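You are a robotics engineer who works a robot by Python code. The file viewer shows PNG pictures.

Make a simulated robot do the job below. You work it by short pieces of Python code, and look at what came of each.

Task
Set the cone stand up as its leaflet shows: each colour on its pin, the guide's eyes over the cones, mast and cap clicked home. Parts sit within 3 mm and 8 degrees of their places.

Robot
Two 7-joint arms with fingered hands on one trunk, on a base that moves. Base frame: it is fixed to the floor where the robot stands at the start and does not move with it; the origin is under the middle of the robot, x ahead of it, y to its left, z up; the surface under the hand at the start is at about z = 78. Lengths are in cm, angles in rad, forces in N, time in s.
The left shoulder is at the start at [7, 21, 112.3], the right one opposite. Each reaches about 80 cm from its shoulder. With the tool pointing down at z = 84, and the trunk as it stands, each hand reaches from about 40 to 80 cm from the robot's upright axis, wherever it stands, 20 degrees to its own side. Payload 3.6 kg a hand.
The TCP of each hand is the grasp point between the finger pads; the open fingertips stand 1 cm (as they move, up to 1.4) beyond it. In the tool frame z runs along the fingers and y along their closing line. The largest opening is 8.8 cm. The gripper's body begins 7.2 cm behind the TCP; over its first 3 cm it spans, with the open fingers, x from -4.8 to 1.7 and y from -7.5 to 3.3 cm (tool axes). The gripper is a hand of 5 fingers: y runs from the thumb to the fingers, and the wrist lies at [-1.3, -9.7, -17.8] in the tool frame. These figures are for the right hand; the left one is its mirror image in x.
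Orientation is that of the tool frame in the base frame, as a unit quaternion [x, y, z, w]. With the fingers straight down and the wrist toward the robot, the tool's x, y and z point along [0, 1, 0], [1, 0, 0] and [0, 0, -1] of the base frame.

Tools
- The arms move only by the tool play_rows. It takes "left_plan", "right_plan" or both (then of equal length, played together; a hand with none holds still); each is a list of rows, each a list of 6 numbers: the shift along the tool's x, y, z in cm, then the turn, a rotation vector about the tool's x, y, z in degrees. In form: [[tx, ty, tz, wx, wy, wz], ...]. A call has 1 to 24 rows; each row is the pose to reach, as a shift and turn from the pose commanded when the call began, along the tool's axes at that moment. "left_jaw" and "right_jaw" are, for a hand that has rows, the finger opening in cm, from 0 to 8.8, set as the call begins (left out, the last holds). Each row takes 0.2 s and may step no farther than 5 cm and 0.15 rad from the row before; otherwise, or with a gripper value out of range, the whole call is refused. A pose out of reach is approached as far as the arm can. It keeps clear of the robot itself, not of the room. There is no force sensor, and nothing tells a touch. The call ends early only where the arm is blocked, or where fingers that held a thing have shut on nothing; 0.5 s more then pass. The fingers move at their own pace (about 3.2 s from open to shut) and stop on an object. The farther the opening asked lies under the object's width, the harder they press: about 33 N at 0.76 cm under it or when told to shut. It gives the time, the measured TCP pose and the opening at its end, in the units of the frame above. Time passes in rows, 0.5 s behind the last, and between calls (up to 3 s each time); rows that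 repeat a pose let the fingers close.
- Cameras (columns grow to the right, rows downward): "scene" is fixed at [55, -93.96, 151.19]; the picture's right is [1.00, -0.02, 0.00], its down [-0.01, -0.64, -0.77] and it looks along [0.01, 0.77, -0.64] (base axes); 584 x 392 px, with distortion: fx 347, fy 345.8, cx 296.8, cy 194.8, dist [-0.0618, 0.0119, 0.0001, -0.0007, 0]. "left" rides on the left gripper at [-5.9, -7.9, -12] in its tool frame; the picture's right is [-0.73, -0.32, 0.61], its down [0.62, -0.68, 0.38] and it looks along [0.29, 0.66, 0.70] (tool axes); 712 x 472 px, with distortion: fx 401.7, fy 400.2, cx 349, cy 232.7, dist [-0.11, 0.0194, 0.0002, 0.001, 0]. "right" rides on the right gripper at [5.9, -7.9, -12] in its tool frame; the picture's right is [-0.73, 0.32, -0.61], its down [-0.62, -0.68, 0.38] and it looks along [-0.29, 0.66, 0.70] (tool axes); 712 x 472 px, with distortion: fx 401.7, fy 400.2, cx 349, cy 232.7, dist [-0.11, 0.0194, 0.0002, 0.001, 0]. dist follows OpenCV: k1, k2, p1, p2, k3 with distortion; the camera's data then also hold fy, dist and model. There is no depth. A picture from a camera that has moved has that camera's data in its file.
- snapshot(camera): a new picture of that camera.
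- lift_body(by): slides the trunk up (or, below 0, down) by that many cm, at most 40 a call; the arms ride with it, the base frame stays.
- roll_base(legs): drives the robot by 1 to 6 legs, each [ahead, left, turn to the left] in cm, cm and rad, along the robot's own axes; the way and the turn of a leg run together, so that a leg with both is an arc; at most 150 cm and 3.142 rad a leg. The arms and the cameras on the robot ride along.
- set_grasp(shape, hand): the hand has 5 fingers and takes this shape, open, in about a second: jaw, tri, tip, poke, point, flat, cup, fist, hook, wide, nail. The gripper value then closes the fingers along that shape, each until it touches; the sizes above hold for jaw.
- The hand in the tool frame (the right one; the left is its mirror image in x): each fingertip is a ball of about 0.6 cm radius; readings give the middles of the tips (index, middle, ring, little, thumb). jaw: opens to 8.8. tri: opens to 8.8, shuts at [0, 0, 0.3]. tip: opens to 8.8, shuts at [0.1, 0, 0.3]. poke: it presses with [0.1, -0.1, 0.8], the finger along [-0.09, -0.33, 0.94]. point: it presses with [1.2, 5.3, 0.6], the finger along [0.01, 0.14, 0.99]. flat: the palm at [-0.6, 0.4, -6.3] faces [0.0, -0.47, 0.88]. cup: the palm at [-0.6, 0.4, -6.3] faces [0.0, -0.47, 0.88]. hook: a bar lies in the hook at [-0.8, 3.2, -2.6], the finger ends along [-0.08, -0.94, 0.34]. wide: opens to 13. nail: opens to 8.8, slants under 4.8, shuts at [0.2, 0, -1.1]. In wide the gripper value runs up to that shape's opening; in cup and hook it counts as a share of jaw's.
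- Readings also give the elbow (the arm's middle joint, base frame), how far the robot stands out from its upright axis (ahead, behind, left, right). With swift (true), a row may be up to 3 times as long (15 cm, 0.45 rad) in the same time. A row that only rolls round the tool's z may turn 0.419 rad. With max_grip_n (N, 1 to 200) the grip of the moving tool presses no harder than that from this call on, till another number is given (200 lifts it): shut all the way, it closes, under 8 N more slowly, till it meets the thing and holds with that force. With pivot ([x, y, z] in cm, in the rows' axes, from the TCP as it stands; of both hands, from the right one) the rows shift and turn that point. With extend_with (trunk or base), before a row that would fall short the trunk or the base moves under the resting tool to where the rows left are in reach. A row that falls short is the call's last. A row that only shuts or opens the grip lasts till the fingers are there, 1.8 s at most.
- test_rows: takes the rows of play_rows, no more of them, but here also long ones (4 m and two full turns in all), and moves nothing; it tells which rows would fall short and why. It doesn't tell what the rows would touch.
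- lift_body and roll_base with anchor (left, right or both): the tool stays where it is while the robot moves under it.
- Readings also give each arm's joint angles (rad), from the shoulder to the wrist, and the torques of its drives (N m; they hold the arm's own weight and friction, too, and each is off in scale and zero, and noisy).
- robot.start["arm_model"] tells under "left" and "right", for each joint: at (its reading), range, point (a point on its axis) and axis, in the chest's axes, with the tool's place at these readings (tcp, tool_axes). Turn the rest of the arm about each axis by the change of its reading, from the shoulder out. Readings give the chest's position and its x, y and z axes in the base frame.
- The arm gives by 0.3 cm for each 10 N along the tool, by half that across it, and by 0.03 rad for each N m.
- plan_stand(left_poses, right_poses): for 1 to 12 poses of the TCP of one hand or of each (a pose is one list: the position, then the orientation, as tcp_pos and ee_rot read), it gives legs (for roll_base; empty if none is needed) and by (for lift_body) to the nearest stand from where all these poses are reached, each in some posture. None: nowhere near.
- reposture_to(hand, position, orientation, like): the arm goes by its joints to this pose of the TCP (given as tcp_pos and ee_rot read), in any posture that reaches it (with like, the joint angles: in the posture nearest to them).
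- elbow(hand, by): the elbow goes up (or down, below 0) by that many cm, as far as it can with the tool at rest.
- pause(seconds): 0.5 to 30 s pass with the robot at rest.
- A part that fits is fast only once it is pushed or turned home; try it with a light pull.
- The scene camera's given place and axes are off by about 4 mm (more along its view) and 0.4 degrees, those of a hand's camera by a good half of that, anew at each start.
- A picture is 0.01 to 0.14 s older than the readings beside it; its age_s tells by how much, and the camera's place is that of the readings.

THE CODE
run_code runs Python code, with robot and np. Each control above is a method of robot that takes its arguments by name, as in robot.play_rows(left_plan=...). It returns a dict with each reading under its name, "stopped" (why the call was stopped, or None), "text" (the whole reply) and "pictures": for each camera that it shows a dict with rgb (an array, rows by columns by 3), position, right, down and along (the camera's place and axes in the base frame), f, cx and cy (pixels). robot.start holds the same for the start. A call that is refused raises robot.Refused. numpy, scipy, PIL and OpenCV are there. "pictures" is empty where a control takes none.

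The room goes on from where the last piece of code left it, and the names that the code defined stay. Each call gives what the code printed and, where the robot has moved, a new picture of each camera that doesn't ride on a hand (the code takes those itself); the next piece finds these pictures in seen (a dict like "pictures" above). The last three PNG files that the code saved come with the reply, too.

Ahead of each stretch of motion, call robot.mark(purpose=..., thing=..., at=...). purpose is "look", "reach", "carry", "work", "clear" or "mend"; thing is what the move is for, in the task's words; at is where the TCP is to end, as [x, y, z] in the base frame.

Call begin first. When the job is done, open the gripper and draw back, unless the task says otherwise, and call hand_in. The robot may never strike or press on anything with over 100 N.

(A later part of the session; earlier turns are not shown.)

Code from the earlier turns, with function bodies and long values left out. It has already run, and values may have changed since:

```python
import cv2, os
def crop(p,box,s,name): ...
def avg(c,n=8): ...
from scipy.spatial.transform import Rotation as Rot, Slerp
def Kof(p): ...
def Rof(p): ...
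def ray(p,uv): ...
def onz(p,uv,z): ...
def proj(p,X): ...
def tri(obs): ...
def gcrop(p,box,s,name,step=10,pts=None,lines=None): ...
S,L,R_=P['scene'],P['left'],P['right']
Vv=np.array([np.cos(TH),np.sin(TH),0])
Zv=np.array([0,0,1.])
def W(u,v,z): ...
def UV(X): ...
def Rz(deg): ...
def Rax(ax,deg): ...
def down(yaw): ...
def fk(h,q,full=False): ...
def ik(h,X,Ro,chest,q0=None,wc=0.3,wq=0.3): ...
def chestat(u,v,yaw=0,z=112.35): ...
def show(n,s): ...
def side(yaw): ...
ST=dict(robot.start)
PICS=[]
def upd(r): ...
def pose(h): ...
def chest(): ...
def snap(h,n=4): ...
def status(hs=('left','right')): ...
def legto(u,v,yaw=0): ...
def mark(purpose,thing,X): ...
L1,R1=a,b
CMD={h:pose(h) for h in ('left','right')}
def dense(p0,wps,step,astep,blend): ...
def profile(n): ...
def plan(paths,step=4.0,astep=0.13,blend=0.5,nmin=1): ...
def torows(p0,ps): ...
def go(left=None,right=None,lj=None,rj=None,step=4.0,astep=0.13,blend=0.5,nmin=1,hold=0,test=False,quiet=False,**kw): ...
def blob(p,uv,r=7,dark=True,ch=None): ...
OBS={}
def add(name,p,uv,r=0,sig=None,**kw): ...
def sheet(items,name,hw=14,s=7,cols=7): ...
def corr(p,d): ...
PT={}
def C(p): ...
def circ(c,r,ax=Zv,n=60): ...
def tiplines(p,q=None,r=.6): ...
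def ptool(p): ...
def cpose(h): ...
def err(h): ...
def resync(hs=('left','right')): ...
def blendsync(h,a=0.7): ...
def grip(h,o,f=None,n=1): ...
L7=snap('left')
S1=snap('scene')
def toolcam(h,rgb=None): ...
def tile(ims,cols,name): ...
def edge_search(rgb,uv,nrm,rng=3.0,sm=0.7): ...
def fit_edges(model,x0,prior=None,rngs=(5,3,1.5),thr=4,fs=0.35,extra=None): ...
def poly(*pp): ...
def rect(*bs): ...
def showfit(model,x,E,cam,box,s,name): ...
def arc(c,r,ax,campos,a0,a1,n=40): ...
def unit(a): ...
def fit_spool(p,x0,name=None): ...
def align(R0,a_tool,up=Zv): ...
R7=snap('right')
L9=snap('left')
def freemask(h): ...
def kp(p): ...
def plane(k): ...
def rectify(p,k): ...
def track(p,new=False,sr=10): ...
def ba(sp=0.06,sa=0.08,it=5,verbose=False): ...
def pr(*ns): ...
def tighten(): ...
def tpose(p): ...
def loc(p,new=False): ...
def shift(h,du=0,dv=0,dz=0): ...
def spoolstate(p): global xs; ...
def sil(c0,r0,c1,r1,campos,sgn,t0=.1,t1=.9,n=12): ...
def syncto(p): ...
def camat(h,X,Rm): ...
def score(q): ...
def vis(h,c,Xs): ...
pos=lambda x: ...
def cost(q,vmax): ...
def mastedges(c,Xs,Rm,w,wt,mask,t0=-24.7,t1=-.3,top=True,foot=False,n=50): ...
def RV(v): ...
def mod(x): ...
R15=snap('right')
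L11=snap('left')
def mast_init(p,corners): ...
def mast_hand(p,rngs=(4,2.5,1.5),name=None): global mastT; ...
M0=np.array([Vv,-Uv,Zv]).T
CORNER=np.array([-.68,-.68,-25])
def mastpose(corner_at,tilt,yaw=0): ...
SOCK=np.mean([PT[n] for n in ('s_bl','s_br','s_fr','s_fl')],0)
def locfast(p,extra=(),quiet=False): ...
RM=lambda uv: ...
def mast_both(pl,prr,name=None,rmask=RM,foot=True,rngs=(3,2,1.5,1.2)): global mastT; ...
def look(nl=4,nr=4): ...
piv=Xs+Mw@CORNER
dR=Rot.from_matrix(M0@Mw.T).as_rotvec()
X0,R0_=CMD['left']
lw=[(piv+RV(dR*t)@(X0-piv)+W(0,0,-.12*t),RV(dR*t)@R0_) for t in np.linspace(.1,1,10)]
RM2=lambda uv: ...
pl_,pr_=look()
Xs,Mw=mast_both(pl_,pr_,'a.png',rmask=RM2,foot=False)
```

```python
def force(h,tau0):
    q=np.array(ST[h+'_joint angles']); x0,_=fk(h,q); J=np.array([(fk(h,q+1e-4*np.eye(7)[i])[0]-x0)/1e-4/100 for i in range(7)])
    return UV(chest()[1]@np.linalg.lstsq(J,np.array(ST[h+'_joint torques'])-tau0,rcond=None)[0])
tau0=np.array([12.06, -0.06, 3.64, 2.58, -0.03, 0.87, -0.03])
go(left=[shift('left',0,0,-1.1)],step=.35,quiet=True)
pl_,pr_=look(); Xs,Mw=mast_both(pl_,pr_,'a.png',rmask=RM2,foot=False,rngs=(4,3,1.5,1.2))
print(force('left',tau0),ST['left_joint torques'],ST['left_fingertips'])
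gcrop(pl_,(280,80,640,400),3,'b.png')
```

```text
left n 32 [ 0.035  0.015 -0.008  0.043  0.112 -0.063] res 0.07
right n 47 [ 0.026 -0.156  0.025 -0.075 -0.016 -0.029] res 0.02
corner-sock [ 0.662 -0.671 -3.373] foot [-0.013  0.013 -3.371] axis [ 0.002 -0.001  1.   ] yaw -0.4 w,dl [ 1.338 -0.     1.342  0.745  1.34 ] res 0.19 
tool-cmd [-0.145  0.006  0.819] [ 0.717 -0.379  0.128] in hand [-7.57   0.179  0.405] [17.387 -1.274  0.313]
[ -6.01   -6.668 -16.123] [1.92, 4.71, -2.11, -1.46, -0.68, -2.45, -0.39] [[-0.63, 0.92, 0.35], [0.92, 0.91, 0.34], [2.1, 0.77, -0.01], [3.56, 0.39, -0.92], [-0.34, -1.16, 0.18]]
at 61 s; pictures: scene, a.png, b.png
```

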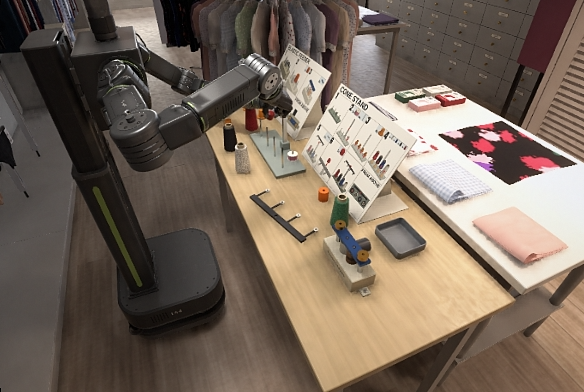

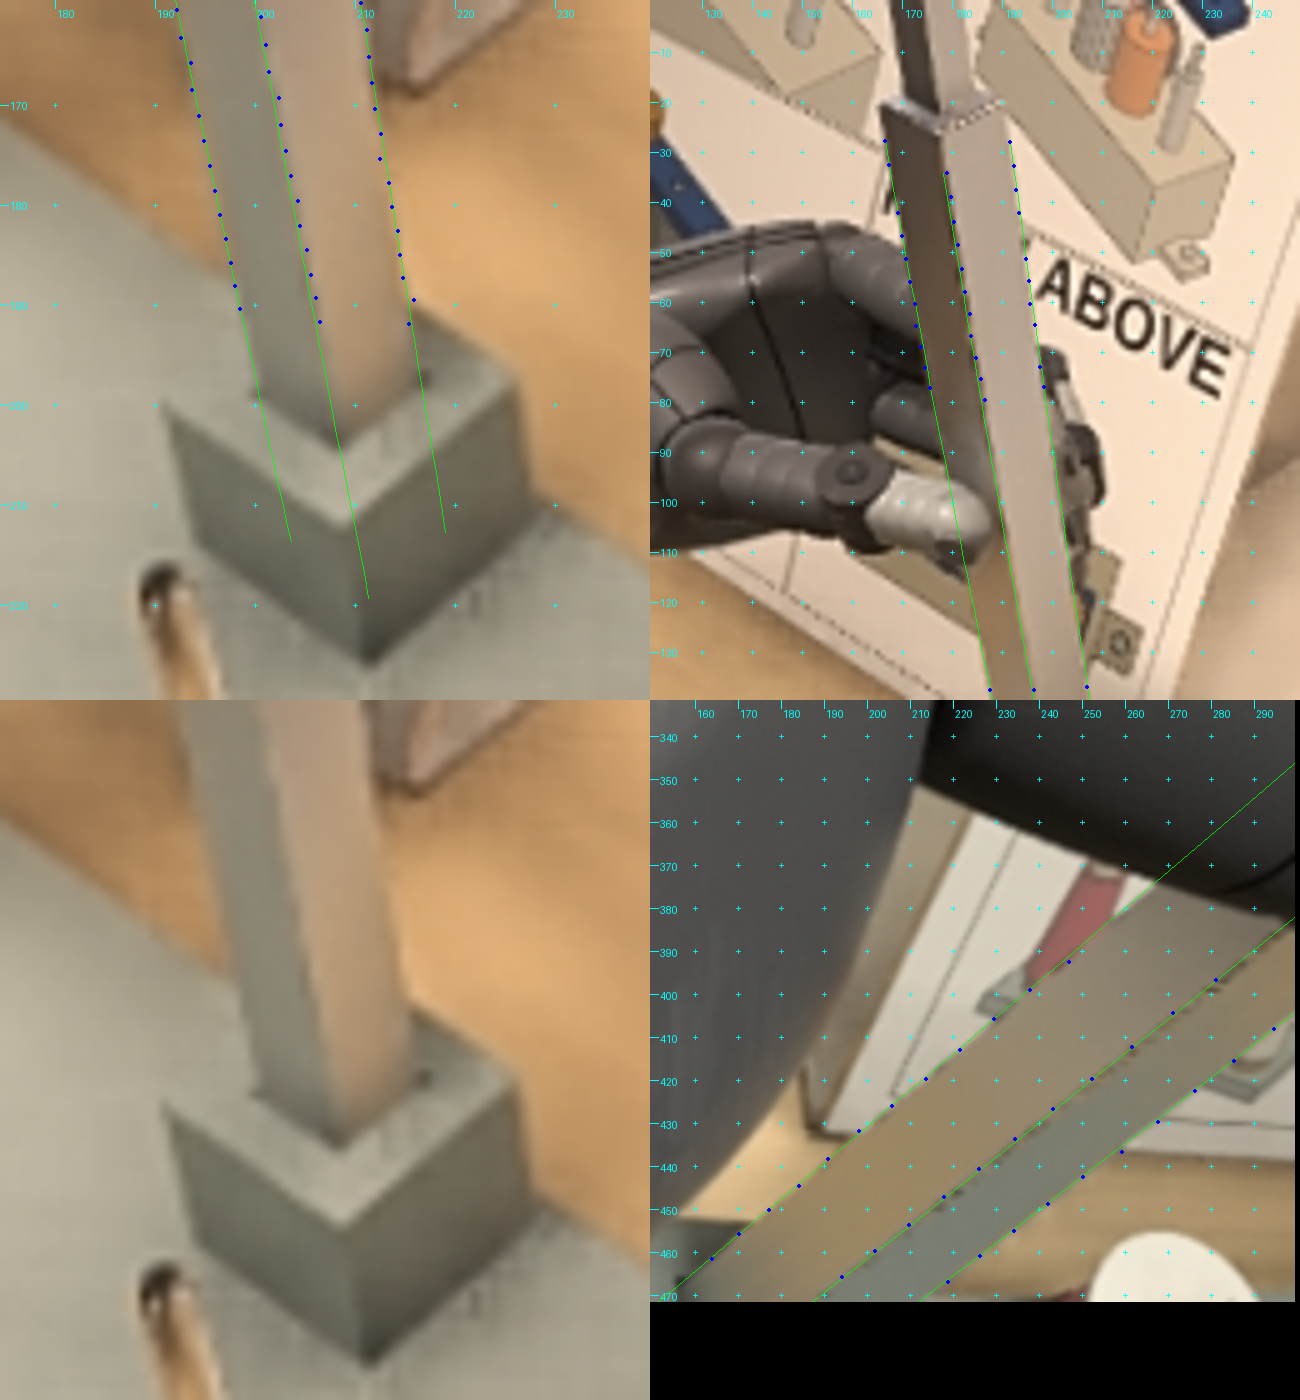

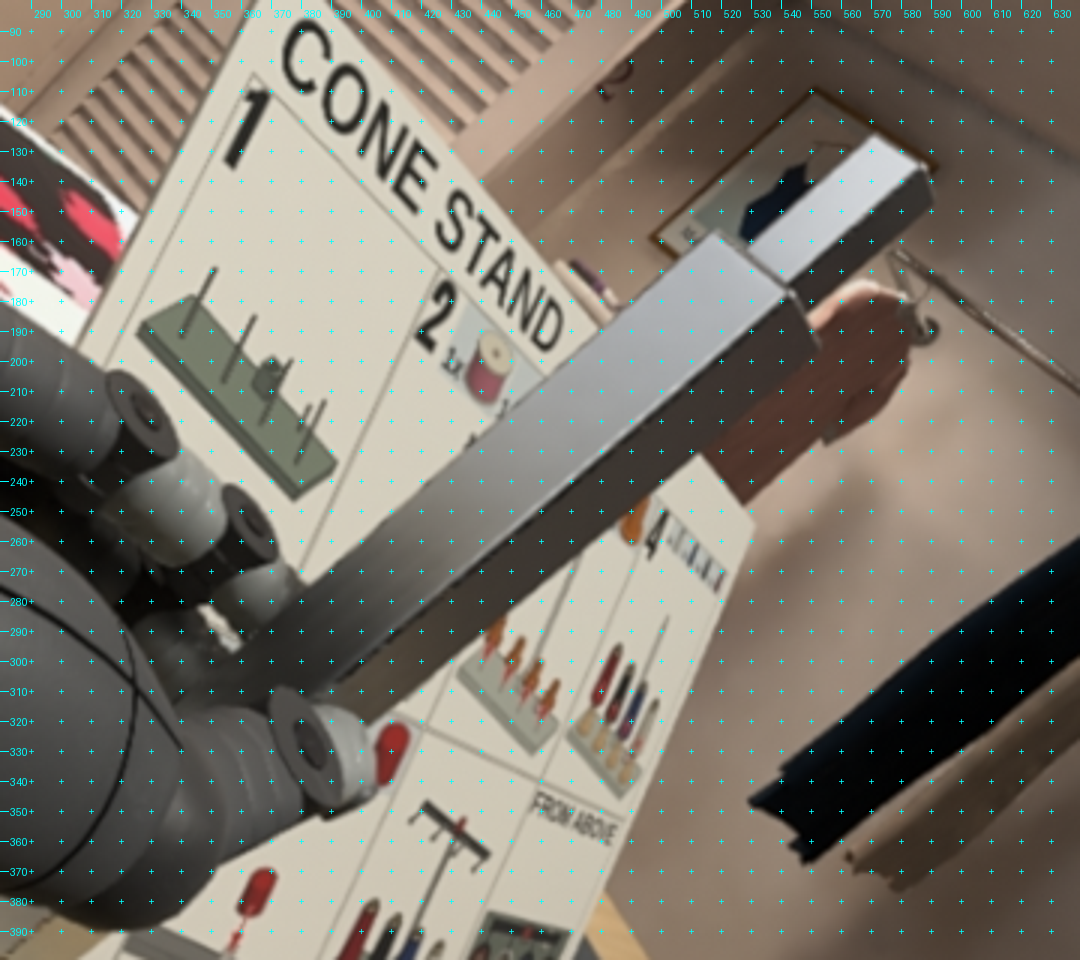

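```python
Rpress=pr_; Rbefore=PICS[pr_['id']-2]
def tmatch(pa,pb,uv,hw=10,sr=14):
    ga,gb=[p['rgb'].astype(np.float32).mean(2) for p in (pa,pb)]; k=4
    t=cv2.resize(cv2.getRectSubPix(ga,(2*hw+1,)*2,tuple(map(float,uv))),None,fx=k,fy=k,interpolation=cv2.INTER_CUBIC)
    w=cv2.resize(cv2.getRectSubPix(gb,(2*(hw+sr)+1,)*2,tuple(map(float,uv))),None,fx=k,fy=k,interpolation=cv2.INTER_CUBIC)
    r=cv2.matchTemplate(w,t,cv2.TM_CCOEFF_NORMED); j,i=np.unravel_index(r.argmax(),r.shape); return np.array(uv)+np.array([i,j])/k-sr,r.max()
def height(p,uv,xy):
    o,d=ray(C(p),uv); t=(np.array(xy[:2])-o[:2])@d[:2]/(d[:2]@d[:2]); return (o+t*d)[2]
def shoulder(p):
    uv,s=tmatch(Rpress,p,(177.5,25.5)); return round(height(p,uv,SOCK+W(.67,-.67,0)),3),round(float(s),2)
print('before',shoulder(Rbefore),'pressed',shoulder(Rpress))
go(left=[shift('left',0,0,1.65)],step=.5,quiet=True)
pl_,pr_=look(); print('pulled',shoulder(pr_),force('left',tau0),ST['left_joint torques'],'tool-cmd',UV(tpose(pl_)[0]-CMD['left'][0]))
for p in (Rpress,pr_): print('socket top',height(p,tmatch(Rpress,p,(208.5,212),7)[0],SOCK+W(1.5,-1.5,0)))
tile([gcrop(p,(130,0,250,230),4,None,50) for p in (Rbefore,Rpress,pr_)],3,'a.png')
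```

```text
before (np.float64(104.734), 0.99) pressed (np.float64(104.62), 1.0)
left n 33 [ 0.001  0.041  0.01  -0.003  0.104 -0.018] res 0.07
right n 45 [-0.038  0.033  0.007  0.071 -0.017 -0.112] res 0.03
pulled (np.float64(105.246), 0.99) [-0.128 -0.297  0.391] [12.58, 0.04, 3.34, 2.77, 0.1, 0.95, 0.06] tool-cmd [-0.062  0.054  0.018]
socket top 82.65417976795612
socket top 82.6379193152083
at 63 s; pictures: scene, a.png
```

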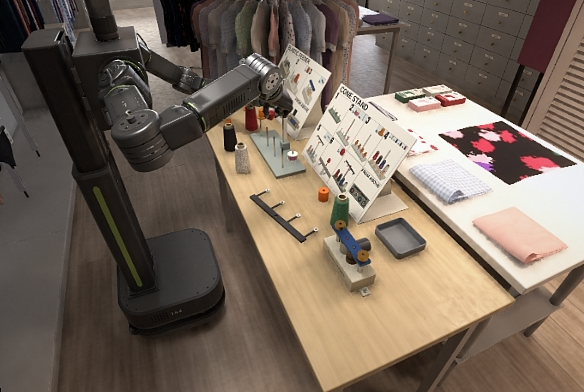

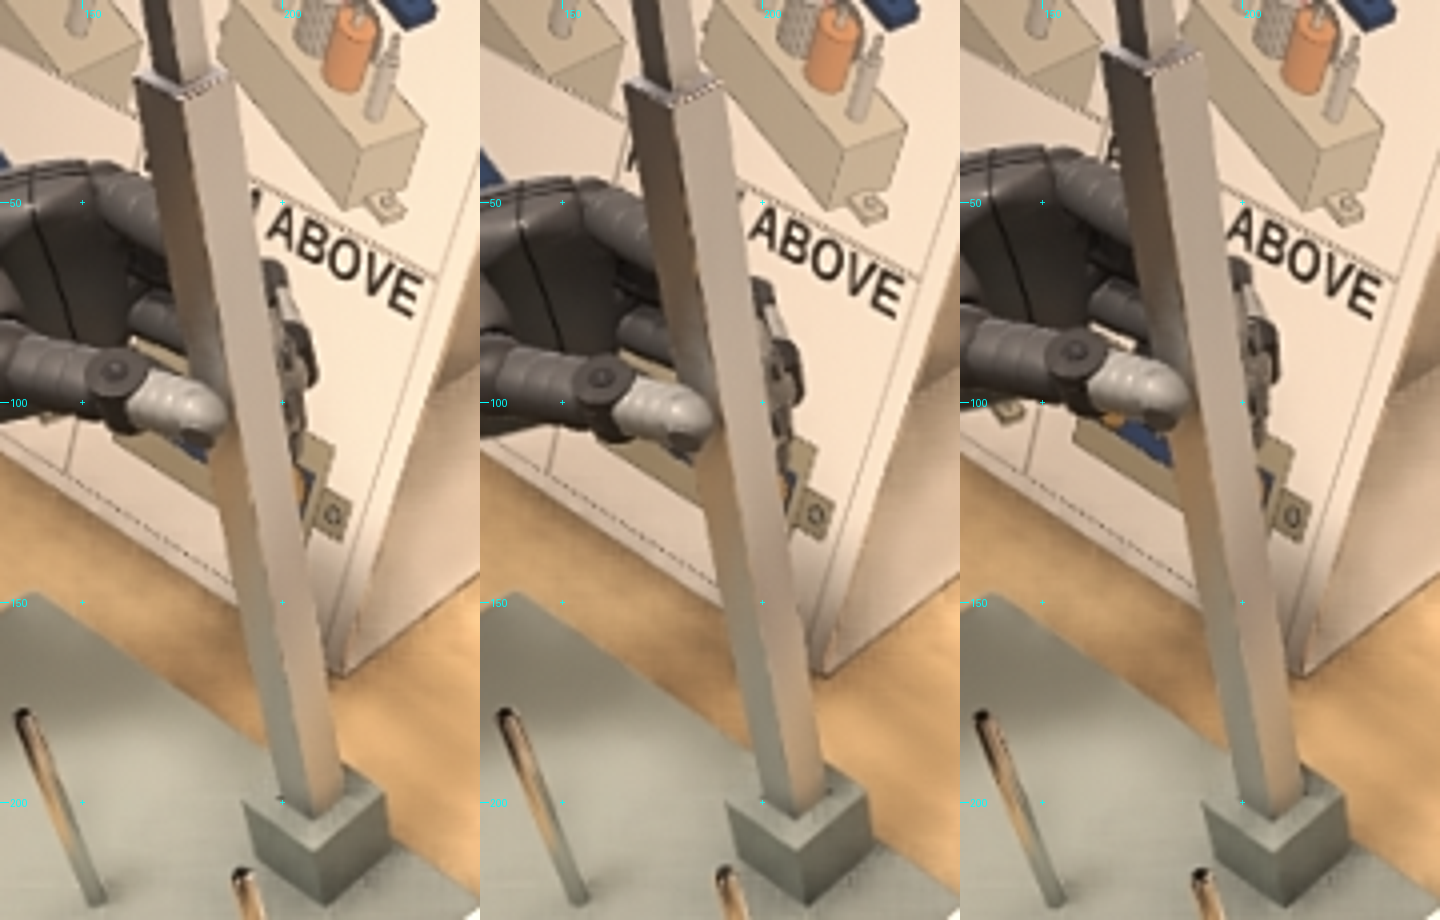

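```python
z0=CMD['left'][0][2]-.55
def zcmd(h,z): return (np.r_[CMD[h][0][:2],z],CMD[h][1])
def mstate(lab):
    global pl_,pr_
    pl_,pr_=snap('left',2),snap('right',4); locfast(pl_,quiet=True); locfast(pr_,quiet=True)
    print(lab,'cmd %.2f'%(CMD['left'][0][2]-z0),'shoulder',shoulder(pr_),'F',force('left',tau0),'j6 %.2f'%ST['left_joint torques'][5],'tool-cmd',UV(tpose(pl_)[0]-CMD['left'][0]),ST['left_fingertips'][4],ST['stopped'])
mark('work','mast',np.r_[CMD['left'][0][:2],z0])
go(left=[zcmd('left',z0+2.2)],step=.9,quiet=True)
go(left=[zcmd('left',z0-.3)],step=.9,quiet=True); mstate('a')
go(left=[zcmd('left',z0-1.7)],step=.35,quiet=True); mstate('b')
```

```text
a cmd -0.30 shoulder (np.float64(104.758), 0.98) F [-1.316 -1.65  -3.65 ] j6 0.02 tool-cmd [-0.18   0.002  0.239] [-0.38, -1.12, 0.23] None
b cmd -1.70 shoulder (np.float64(104.638), 0.99) F [ -7.295  -8.407 -18.974] j6 -3.00 tool-cmd [-0.135 -0.021  0.995] [-0.71, -1.09, 0.25] None
at 66 s; pictures: scene
```

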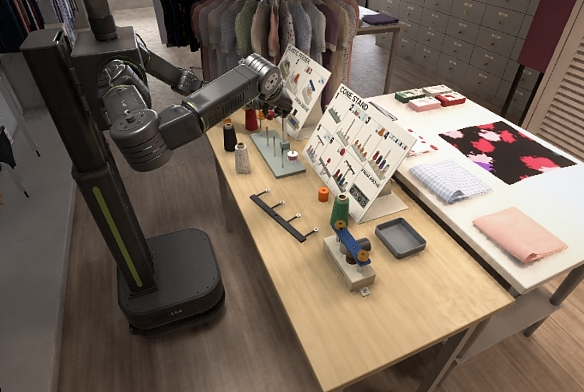

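```python
go(left=[zcmd('left',z0-.38)],step=.45,quiet=True); mstate('c'); print(ST['left_joint torques'])
```

```text
c cmd -0.38 shoulder (np.float64(104.638), 0.99) F [-2.387  0.293  1.341] j6 0.54 tool-cmd [-0.128 -0.003 -0.131] [-0.53, -1.13, 0.25] None
[13.53, 1.22, 3.96, 2.61, 0.4, 0.54, 0.19]
at 67 s; pictures: scene
```

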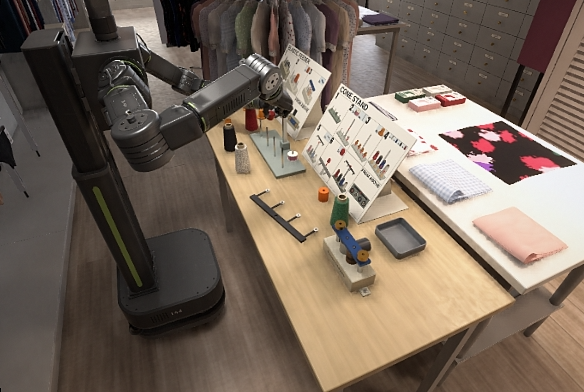

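```python
go(left=[zcmd('left',z0-.17)],step=.45,quiet=True); mstate('d'); print(ST['left_joint torques'])
print('socket top',height(pr_,tmatch(Rpress,pr_,(208.5,212),7)[0],SOCK+W(1.5,-1.5,0)))
```

```text
d cmd -0.17 shoulder (np.float64(104.632), 0.99) F [-1.855  2.237  6.183] j6 1.36 tool-cmd [-0.136 -0.006 -0.25 ] [-0.53, -1.13, 0.25] None
[16.73, 0.48, 5.79, 3.62, 0.64, 1.36, 0.29]
socket top 82.64261108007445
at 68 s; pictures: scene
```

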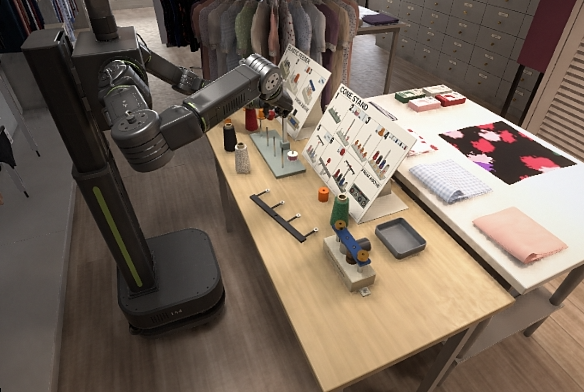

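```python
add('ad1',L,(450.7,348.8),6); add('ad1',R15,(60.3,87.5),4); add('ad2',L,(621.6,423.2),8); add('ad2',L1,(281.8,431.5),5); add('ad3',L1,(214.8,396.7),4); add('ad3',S,(247,101.5),sig=1.5)
add('blue0',L1,(201,459),sig=.7); add('blue0',S,(220,94.2),sig=1)
for n in ('ad1','ad2','ad3','blue0'):
    PT[n]=tri([(C(p),uv) for p,uv,_ in OBS[n].values()])[0]; pr(n)
PT['ad4']=onz(C(S),(225,101.5),81.9); PT['black0']=onz(C(S),(228,124.2),89); print(UV(PT['ad4']),UV(PT['black0']))
CONES={k:PT[k+'0']*[1,1,0]+[0,0,78] for k in ('red','black','blue','white')}; CONES['green']=PT['green']*[1,1,0]+[0,0,78]
ADS={k:PT[k]*[1,1,0]+[0,0,78] for k in ('ad1','ad2','ad3','ad4')}
ps=np.array([UV((PT['pin%dtop'%i]*2+PT['pin%dbot'%i])/3) for i in (1,2,3,4)]); print(ps, [UV(PT['pin%dtop'%i]) for i in (1,2,3,4)])
uc=ps[:,0].mean(); sl=np.polyfit(ps[:,0],ps[:,1],1); PINS={i+1:W(uc-12+8*i,np.polyval(sl,uc-12+8*i),87.92) for i in range(4)}; print(sl,{k:UV(v) for k,v in PINS.items()})
def handpts(o,h='left',shape='tri'):
    a=o/2+.6; ch=[[(0,-a,.2,.75),(0,-a-.7,-1.8,1.0),(-.3,-max(3.6,a*.4+2.6),-5,1.4),(0,-4.3,-9,1.8)]]
    for x0,x1 in [(-.6,-1.2),(.7,.6)]+([(2.3,2.3),(3.6,3.9)] if shape!='tri' else []): ch.append([(x0,a,.3,.65),(x0,a+1,-1.2,.8),(x1,3.2+a*.4,-3.2,.9),(x1,2.3,-6.5,1)])
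    if shape=='tri':
        for x in (2.3,3.8): ch.append([(x,2.2,-6.5,1),(x,2.5,-2.7,.9),(x,.3,-2.6,.8),(x-.3,-.6,-4.6,.7)])
    ch+=[[(-.3,1.6,-7.5,1.5),(.3,-4.5,-11.5,2)],[(3.3,1.3,-7.8,1.5),(2.5,-4.5,-11.2,2.2)],[(1.3,-6.3,-13.3,3.7),(1.3,-9.7,-17.8,5.5)],[(-6.1,-8.4,-12.5,2),(-7,-10.5,-14.8,2)]]
    P_=np.concatenate([np.linspace(c[i],c[i+1],4) for c in ch for i in range(len(c)-1)])
    if h=='right': P_[:,0]*=-1
    return P_
def dcyl(Q,b,r0,r1,hh):
    t=np.clip((Q[:,2]-b[2])/hh,0,1); dr=np.linalg.norm(Q[:,:2]-b[:2],axis=1)-(r0+(r1-r0)*t); dz=np.maximum(Q[:,2]-b[2]-hh,b[2]-Q[:,2])
    return np.hypot(pos(dr),pos(dz))+np.minimum(np.maximum(dr,dz),0)
def clear(X,Rm,o,skip=(),h='left',shape='tri',held=None):
    P_=handpts(o,h,shape)
    if held is not None: P_=np.r_[P_,held]
    Q=X+P_[:,:3]@Rm.T; r=P_[:,3]; d={}
    for k,b in CONES.items(): d[k]=dcyl(Q,b,2.8,1.8,11)
    for k,b in ADS.items(): d[k]=dcyl(Q,b,2.2,1.3,4)
    for k,b in PINS.items(): d['pin%d'%k]=dcyl(Q,b-[0,0,8.3],.3,.3,8.3)
    d['mast']=dcyl(Q,SOCK,.95,.95,24); U=UV(Q)
    for k,(u0,u1,v0) in {'leafR':(4.2,46,62.5),'leafL':(-48,-6.1,63.8)}.items():
        a=(U[:,1]-v0)*.5+(U[:,2]-78)*.866; n=-(U[:,1]-v0)*.866+(U[:,2]-78)*.5
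        d[k]=np.sqrt(n**2+pos(np.maximum(a-28,-a))**2+pos(np.maximum(u0-U[:,0],U[:,0]-u1))**2)
    oh='right' if h=='left' else 'left'; Po=handpts(2,oh); Qo=CMD[oh][0]+Po[:,:3]@CMD[oh][1].T
    d['other']=(np.linalg.norm(Q[:,None]-Qo[None],axis=2)-Po[:,3]).min(1)
    m={k:float((v-r).min()) for k,v in d.items() if k not in skip}; k=min(m,key=m.get); return round(m[k],1),k
for k,b in ADS.items(): print(k,[(y,*clear(b+[0,0,3.2],down(y),4.5,(k,))) for y in range(-75,46,15)])
for k,b in PINS.items(): print(k,[(y,*min(clear(b+[0,0,dz],down(y),4,('pin%d'%k,)) for dz in (-5.1,6))) for y in range(-75,46,15)])
```

```text
ad1 [-31.694  58.567  81.746] [(0, 0.0), (27, 0.0)]
ad2 [-27.624  41.926  81.86 ] [(0, 0.1), (2, 0.1)]
ad3 [-41.797  54.857  81.805] [(2, 0.0), (-1, 0.1)]
blue0 [-38.171  42.008  88.954] [(2, 0.1), (-1, 0.4)]
[-45.671  45.319  81.9  ] [-9.779 38.598 89.   ]
[[-12.195  51.868  85.15 ]
 [ -4.245  51.925  85.156]
 [  3.764  51.935  85.193]
 [ 11.757  51.971  85.128]] [array([-12.182,  51.859,  87.921]), array([-4.24 , 51.927, 87.912]), array([ 3.769, 51.962, 87.953]), array([11.752, 51.979, 87.864])]
[ 0.004 51.925] {1: array([-12.23 ,  51.877,  87.92 ]), 2: array([-4.23 , 51.909, 87.92 ]), 3: array([ 3.77, 51.94, 87.92]), 4: array([11.77 , 51.972, 87.92 ])}
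ad1 [(-75, 2.8, 'leafL'), (-60, 2.6, 'leafL'), (-45, 2.7, 'leafL'), (-30, 2.7, 'leafL'), (-15, 2.6, 'leafL'), (0, 2.6, 'leafL'), (15, 2.6, 'leafL'), (30, 2.8, 'leafL'), (45, 3.2, 'leafL')]
ad2 [(-75, 2.3, 'blue'), (-60, 2.6, 'blue'), (-45, 2.9, 'red'), (-30, 3.0, 'red'), (-15, 2.8, 'red'), (0, 3.0, 'red'), (15, 3.2, 'blue'), (30, 2.8, 'blue'), (45, 3.0, 'blue')]
ad3 [(-75, 4.7, 'ad1'), (-60, 4.6, 'ad1'), (-45, 4.2, 'blue'), (-30, 3.0, 'blue'), (-15, 2.9, 'blue'), (0, 3.7, 'blue'), (15, 3.9, 'blue'), (30, 3.8, 'blue'), (45, 4.2, 'blue')]
ad4 [(-75, 1.3, 'blue'), (-60, 2.3, 'blue'), (-45, 3.4, 'blue'), (-30, 4.2, 'blue'), (-15, 4.2, 'ad3'), (0, 3.8, 'blue'), (15, 2.8, 'blue'), (30, 1.9, 'blue'), (45, 1.1, 'blue')]
1 [(-75, 2.4, 'pin2'), (-60, 2.7, 'pin2'), (-45, 3.5, 'pin2'), (-30, 4.2, 'red'), (-15, 4.1, 'red'), (0, 3.6, 'red'), (15, 3.3, 'red'), (30, 2.8, 'red'), (45, 2.7, 'red')]
2 [(-75, 1.0, 'mast'), (-60, 1.2, 'mast'), (-45, 0.7, 'mast'), (-30, 0.8, 'mast'), (-15, 0.6, 'mast'), (0, 1.2, 'mast'), (15, 2.2, 'mast'), (30, 2.3, 'pin1'), (45, 2.5, 'pin1')]
3 [(-75, 0.7, 'mast'), (-60, 1.1, 'mast'), (-45, 1.0, 'mast'), (-30, 0.6, 'mast'), (-15, 0.5, 'mast'), (0, 1.2, 'mast'), (15, 1.0, 'mast'), (30, 0.7, 'mast'), (45, 0.7, 'mast')]
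4 [(-75, 0.7, 'mast'), (-60, 3.3, 'mast'), (-45, 4.4, 'pin3'), (-30, 3.8, 'pin3'), (-15, 3.5, 'pin3'), (0, 2.3, 'other'), (15, -0.5, 'other'), (30, -2.6, 'other'), (45, -2.1, 'other')]
at 68 s; pictures: none, as the robot has not moved
```

```python
def handlines(c,X,Rm,o,h,shape='tri'):
    return [proj(c,circ(X+Rm@q[:3],q[3],X+Rm@q[:3]-c['position'],24)) for q in handpts(o,h,shape)]
gcrop(L11,(530,330,712,472),6,'a.png',0,lines=handlines(C(L11),*tpose(R15),1.5,'right'))
gcrop(L9,(250,340,600,472),4,'b.png',0,lines=handlines(C(L9),*tpose(R7),2.8,'right'))
gcrop(S1,(200,100,340,190),9,'c.png',0,lines=handlines(C(S1),*tpose(L7),.7,'left','jaw'))
```

```text
at 68 s; pictures: a.png, b.png, c.png
```

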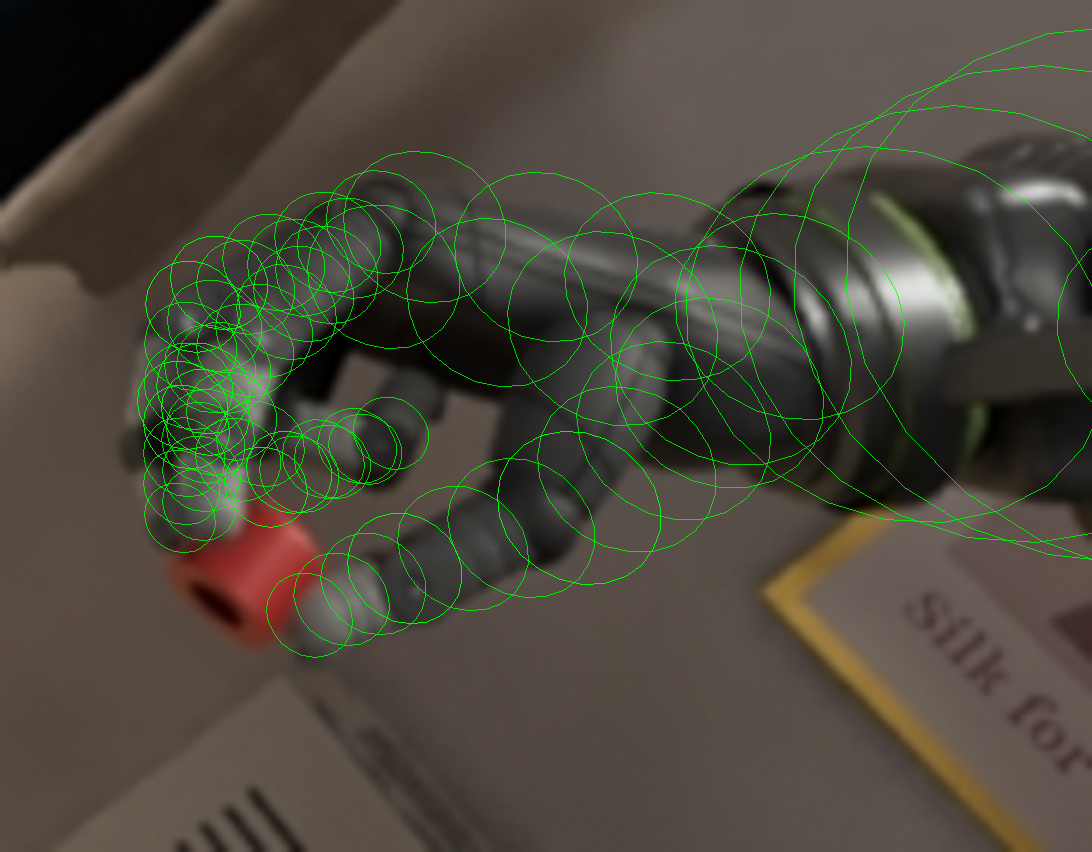

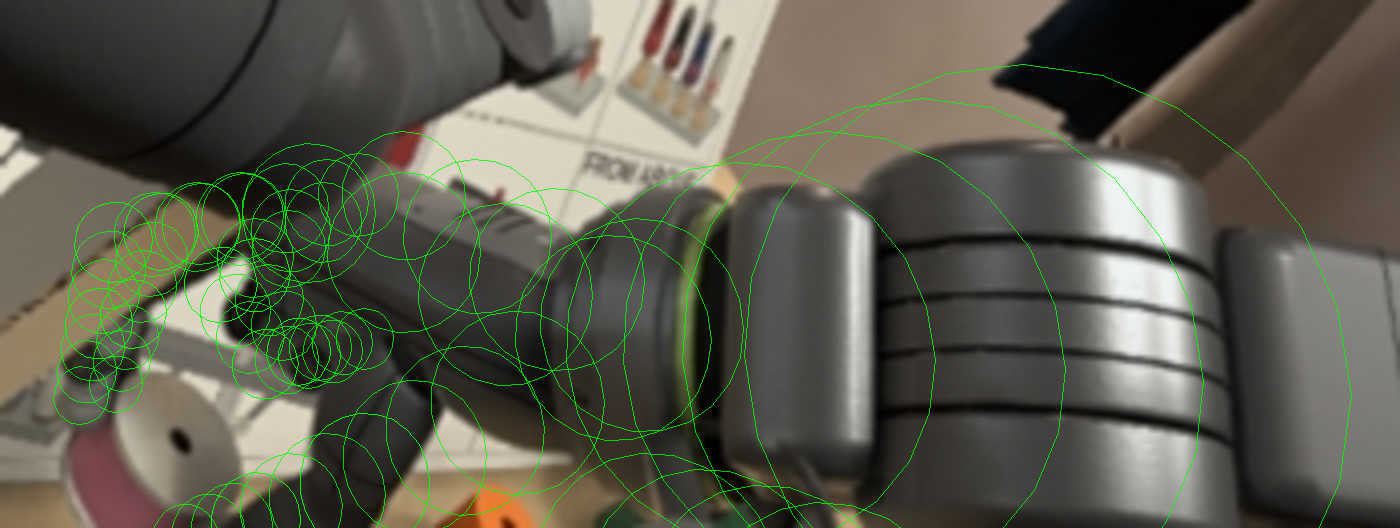

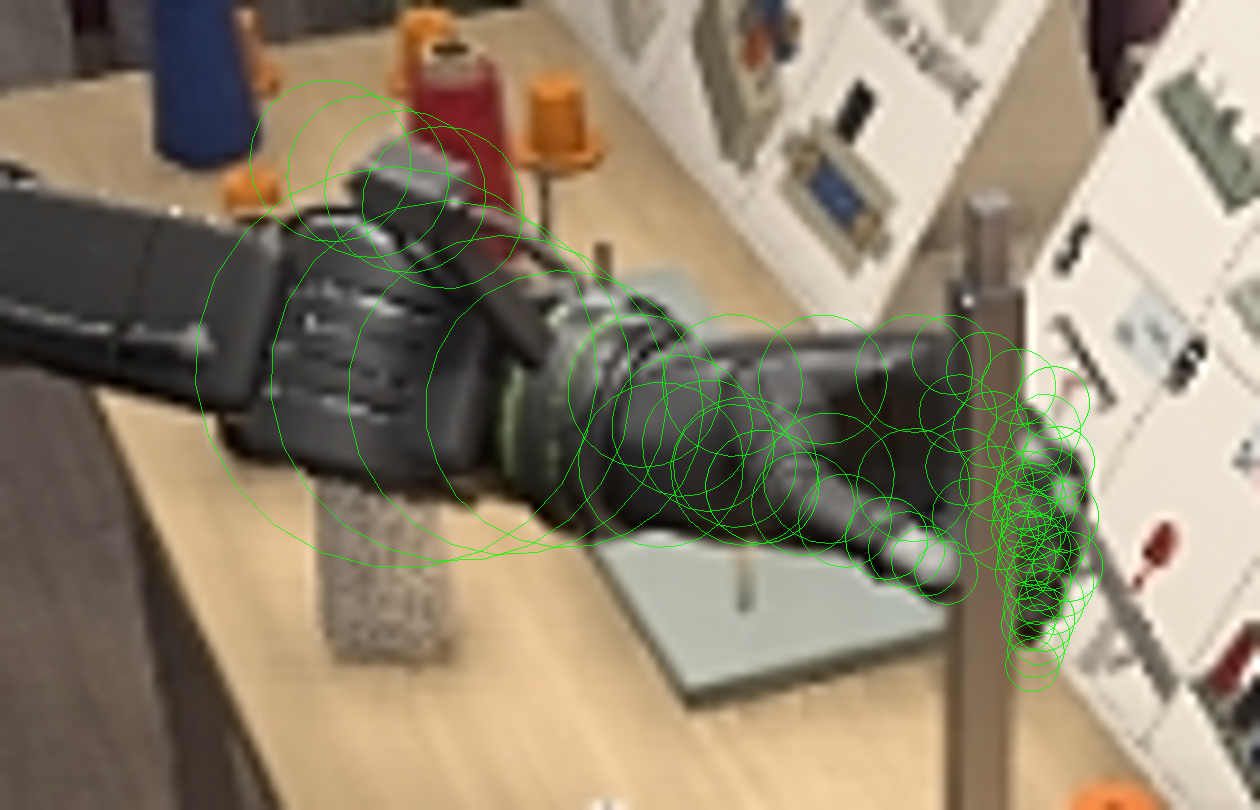

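```python
def pathclear(wps,o,skip=(),h='left',shape='tri',held=None,verbose=False,**kw):
    X,Q,_=dense(CMD[h],wps,kw.get('step',4),kw.get('astep',.13),kw.get('blend',.5)); res=[(*clear(X[i],Rot.from_quat(Q[i]).as_matrix(),o,skip,h,shape,held),np.round(UV(X[i]),1).tolist()) for i in list(range(0,400,12))+[399]]
    if verbose: print([r[:2] for r in res])
    print('clearance',min(res)); return min(res)[0]
X0,R0_=CMD['left']
lw=[(X0+W(-5,-.5,.5),R0_),(W(-17,56,99),Rz(-15)@Rax(Vv,-55)@down(0)),(W(-28,57,96),Rz(-38)@Rax(Vv,-12)@down(0)),(ADS['ad1']+W(0,-1,13),down(-45))]
pathclear(lw,4.5,shape='jaw',verbose=True); go(left=lw+[(ADS['ad1']+[0,0,3],down(-45))],test=True)
print(clear(*lw[-1],8.8))
```

```text
[(0.9, 'mast'), (1.2, 'red'), (1.3, 'red'), (1.8, 'red'), (2.7, 'red'), (3.8, 'red'), (5.1, 'red'), (6.2, 'red'), (7.4, 'red'), (8.2, 'red'), (8.9, 'red'), (9.7, 'red'), (10.2, 'red'), (10.0, 'red'), (9.7, 'red'), (9.4, 'red'), (9.0, 'red'), (8.7, 'red'), (8.4, 'red'), (8.1, 'red'), (7.9, 'red'), (7.7, 'red'), (7.6, 'red'), (7.5, 'red'), (7.5, 'red'), (7.5, 'red'), (7.7, 'red'), (7.9, 'red'), (8.1, 'red'), (8.3, 'red'), (8.4, 'red'), (8.2, 'red'), (7.9, 'leafL'), (7.3, 'leafL'), (7.1, 'leafL')]
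clearance (0.9, 'mast', [-0.5, 57.8, 96.8])
19 rows: every row is in reach
left fingertips at the last pose, as now bent (base frame): [[43.3, 50.5, 80.8], [43.9, 51.8, 80.8], [44.4, 53.0, 81.0], [44.6, 54.4, 82.1], [41.5, 51.3, 80.9]]
(7.6, 'leafL')
at 68 s; pictures: scene
```

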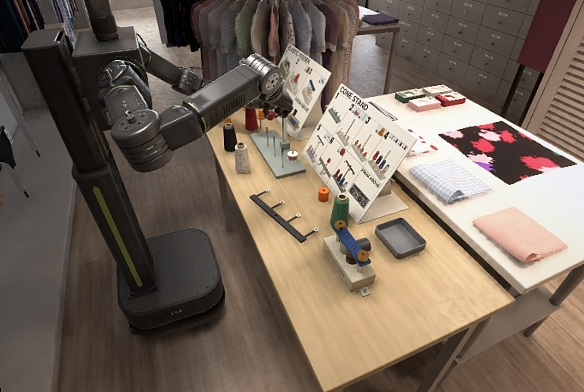

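```python
mark('clear','mast',lw[0][0])
go(left=[zcmd('left',z0-.5)],lj=4.5,hold=3,quiet=True)
print(ST['left_opening'])
mark('reach','adapter',ADS['ad1']+[0,0,3.2])
go(left=lw,lj=6)
upd(robot.set_grasp(shape='tri',hand='left'))
pl_,pr_=look(); print('mast',shoulder(pr_),'tool-cmd',UV(tpose(pl_)[0]-CMD['left'][0]))
gcrop(pl_,(0,0,712,472),2,'a.png',50); gcrop(pr_,(0,0,712,472),2,'b.png',50); Rmast=pr_
```

```text
4.26
t 73.4 stopped None chest [ -7.933   1.865 116.88 ]
left uvz [-31.952  57.531  91.12 ] open 5.89 q [ 2.07  0.82 -2.57  1.66 -0.81  0.34  2.56] elb [-50.  30. 125.]
  left meas-cmd [-0.259 -0.035  0.12 ] deg [-0.    -0.    -0.114]
left n 23 [ 0.045 -0.038 -0.025  0.023 -0.062  0.043] res 0.09
right n 46 [-0.007  0.005 -0.025  0.039 -0.035  0.005] res 0.03
mast (np.float64(104.611), 0.99) tool-cmd [-0.161 -0.002  0.065]
at 74 s; pictures: scene, a.png, b.png
```

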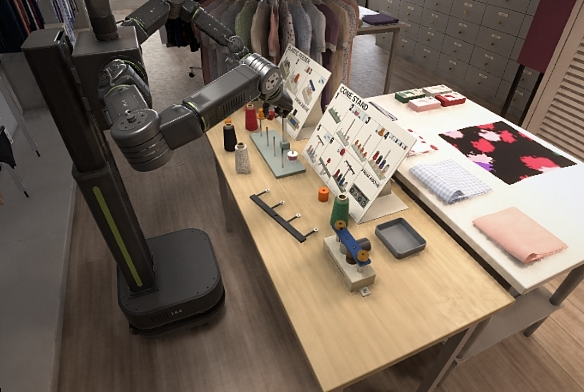

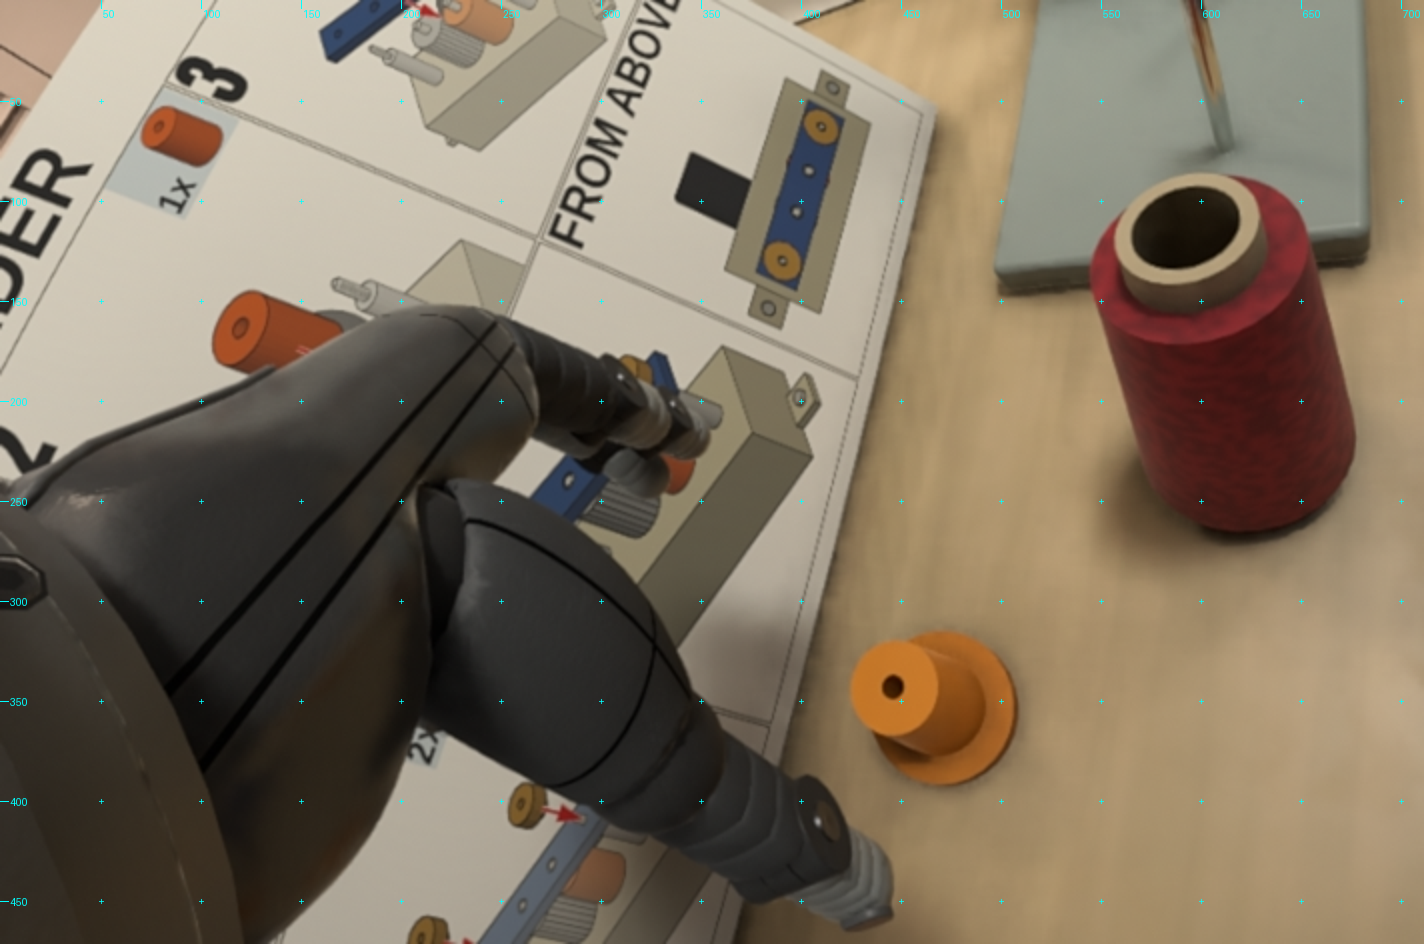

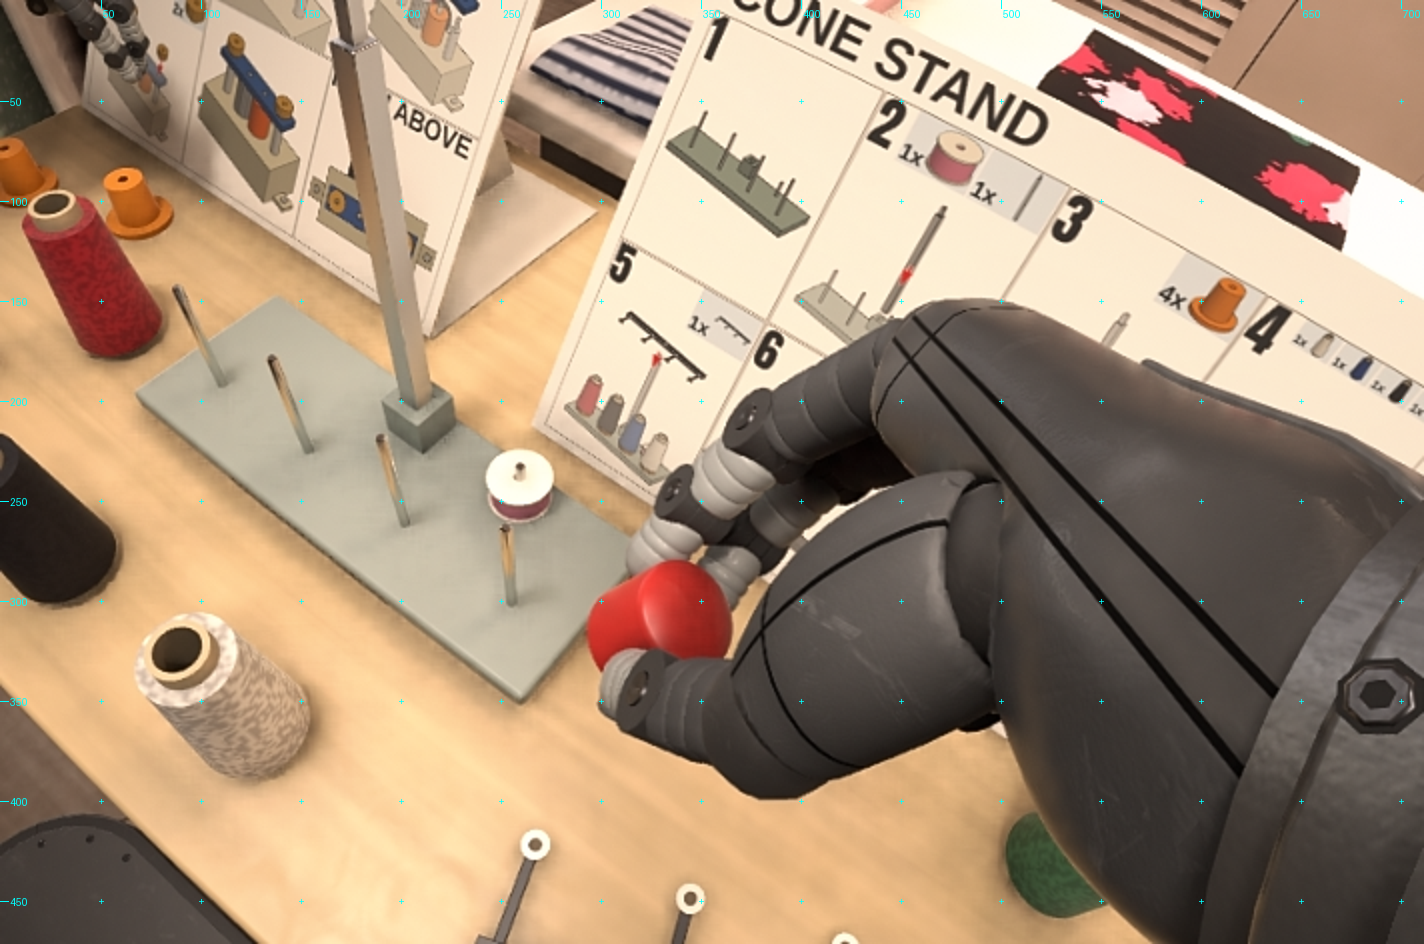

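```python
Lad=pl_; cl=C(pl_); cr=C(pr_)
print(UV(tri([(cl,blob(pl_,(446,343),9)),(cr,blob(pr_,(61,87.5),4)),(C(L),OBS['ad1'][0][1])])[0]))
def admodel(c,t,a,g,mask=None,fmask=None):
    rt,rh,rb,hb,rf=g; cp=c['position']; b=t-hb*a
    return [(c,arc(t,rt,a,cp,0,360,48),mask),(c,arc(t,rh,a,cp,0,360,24),mask),(c,arc(b,rf,a,cp,-115,115,40),fmask or mask),(c,arc(b,rb,a,cp,-60,60,16),mask)]
mod=lambda x:admodel(cl,x[:3],Zv,x[3:])+admodel(cr,x[:3],Zv,x[3:])+admodel(C(L),x[:3],Zv,x[3:])
x,E,m,sd=fit_edges(mod,np.r_[onz(cl,(446,343),81.8),1.4,.35,1.75,3.4,2.6],rngs=(3,2,1.5)); print(UV(x[:3]),x[3:],m,sd); adfit=x
tile([showfit(mod,x,E,cl,(418,305,518,400),8,None),showfit(mod,x,E,cr,(45,78,93,124),14,None)],2,'a.png')
g=ADS['ad1']+[0,0,3]
go(left=[(g,down(-45)),(g+[0,0,14],down(-45)),(PINS[1]+[0,0,7],down(-45)),(PINS[1]+[0,0,-5],down(-45))],test=True)
```

```text
[-31.711  58.571  81.728]
[-31.714  58.578  81.719] [1.354 0.333 1.427 3.667 2.445] 0.1388868777556349 [0.004 0.003 0.008 0.003 0.004 0.009 0.017 0.005]
16 rows: left hand would fall short: row 9, 10, 11, 12, 13, 14, 15, 16 (row 9: joint 3, 7 at its end (1 is at the shoulder); short by 1.1 cm and 0.017 rad; another posture of the arm reaches the last pose; with extend_with the robot looks for a place from which the rows are in reach)
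left fingertips at the last pose, as now bent (base frame): [[47.9, 28.1, 82.8], [48.5, 29.4, 82.6], [43.9, 32.9, 87.6], [44.1, 33.9, 87.9], [39.1, 32.7, 82.9]]
at 74 s; pictures: scene, a.png
```

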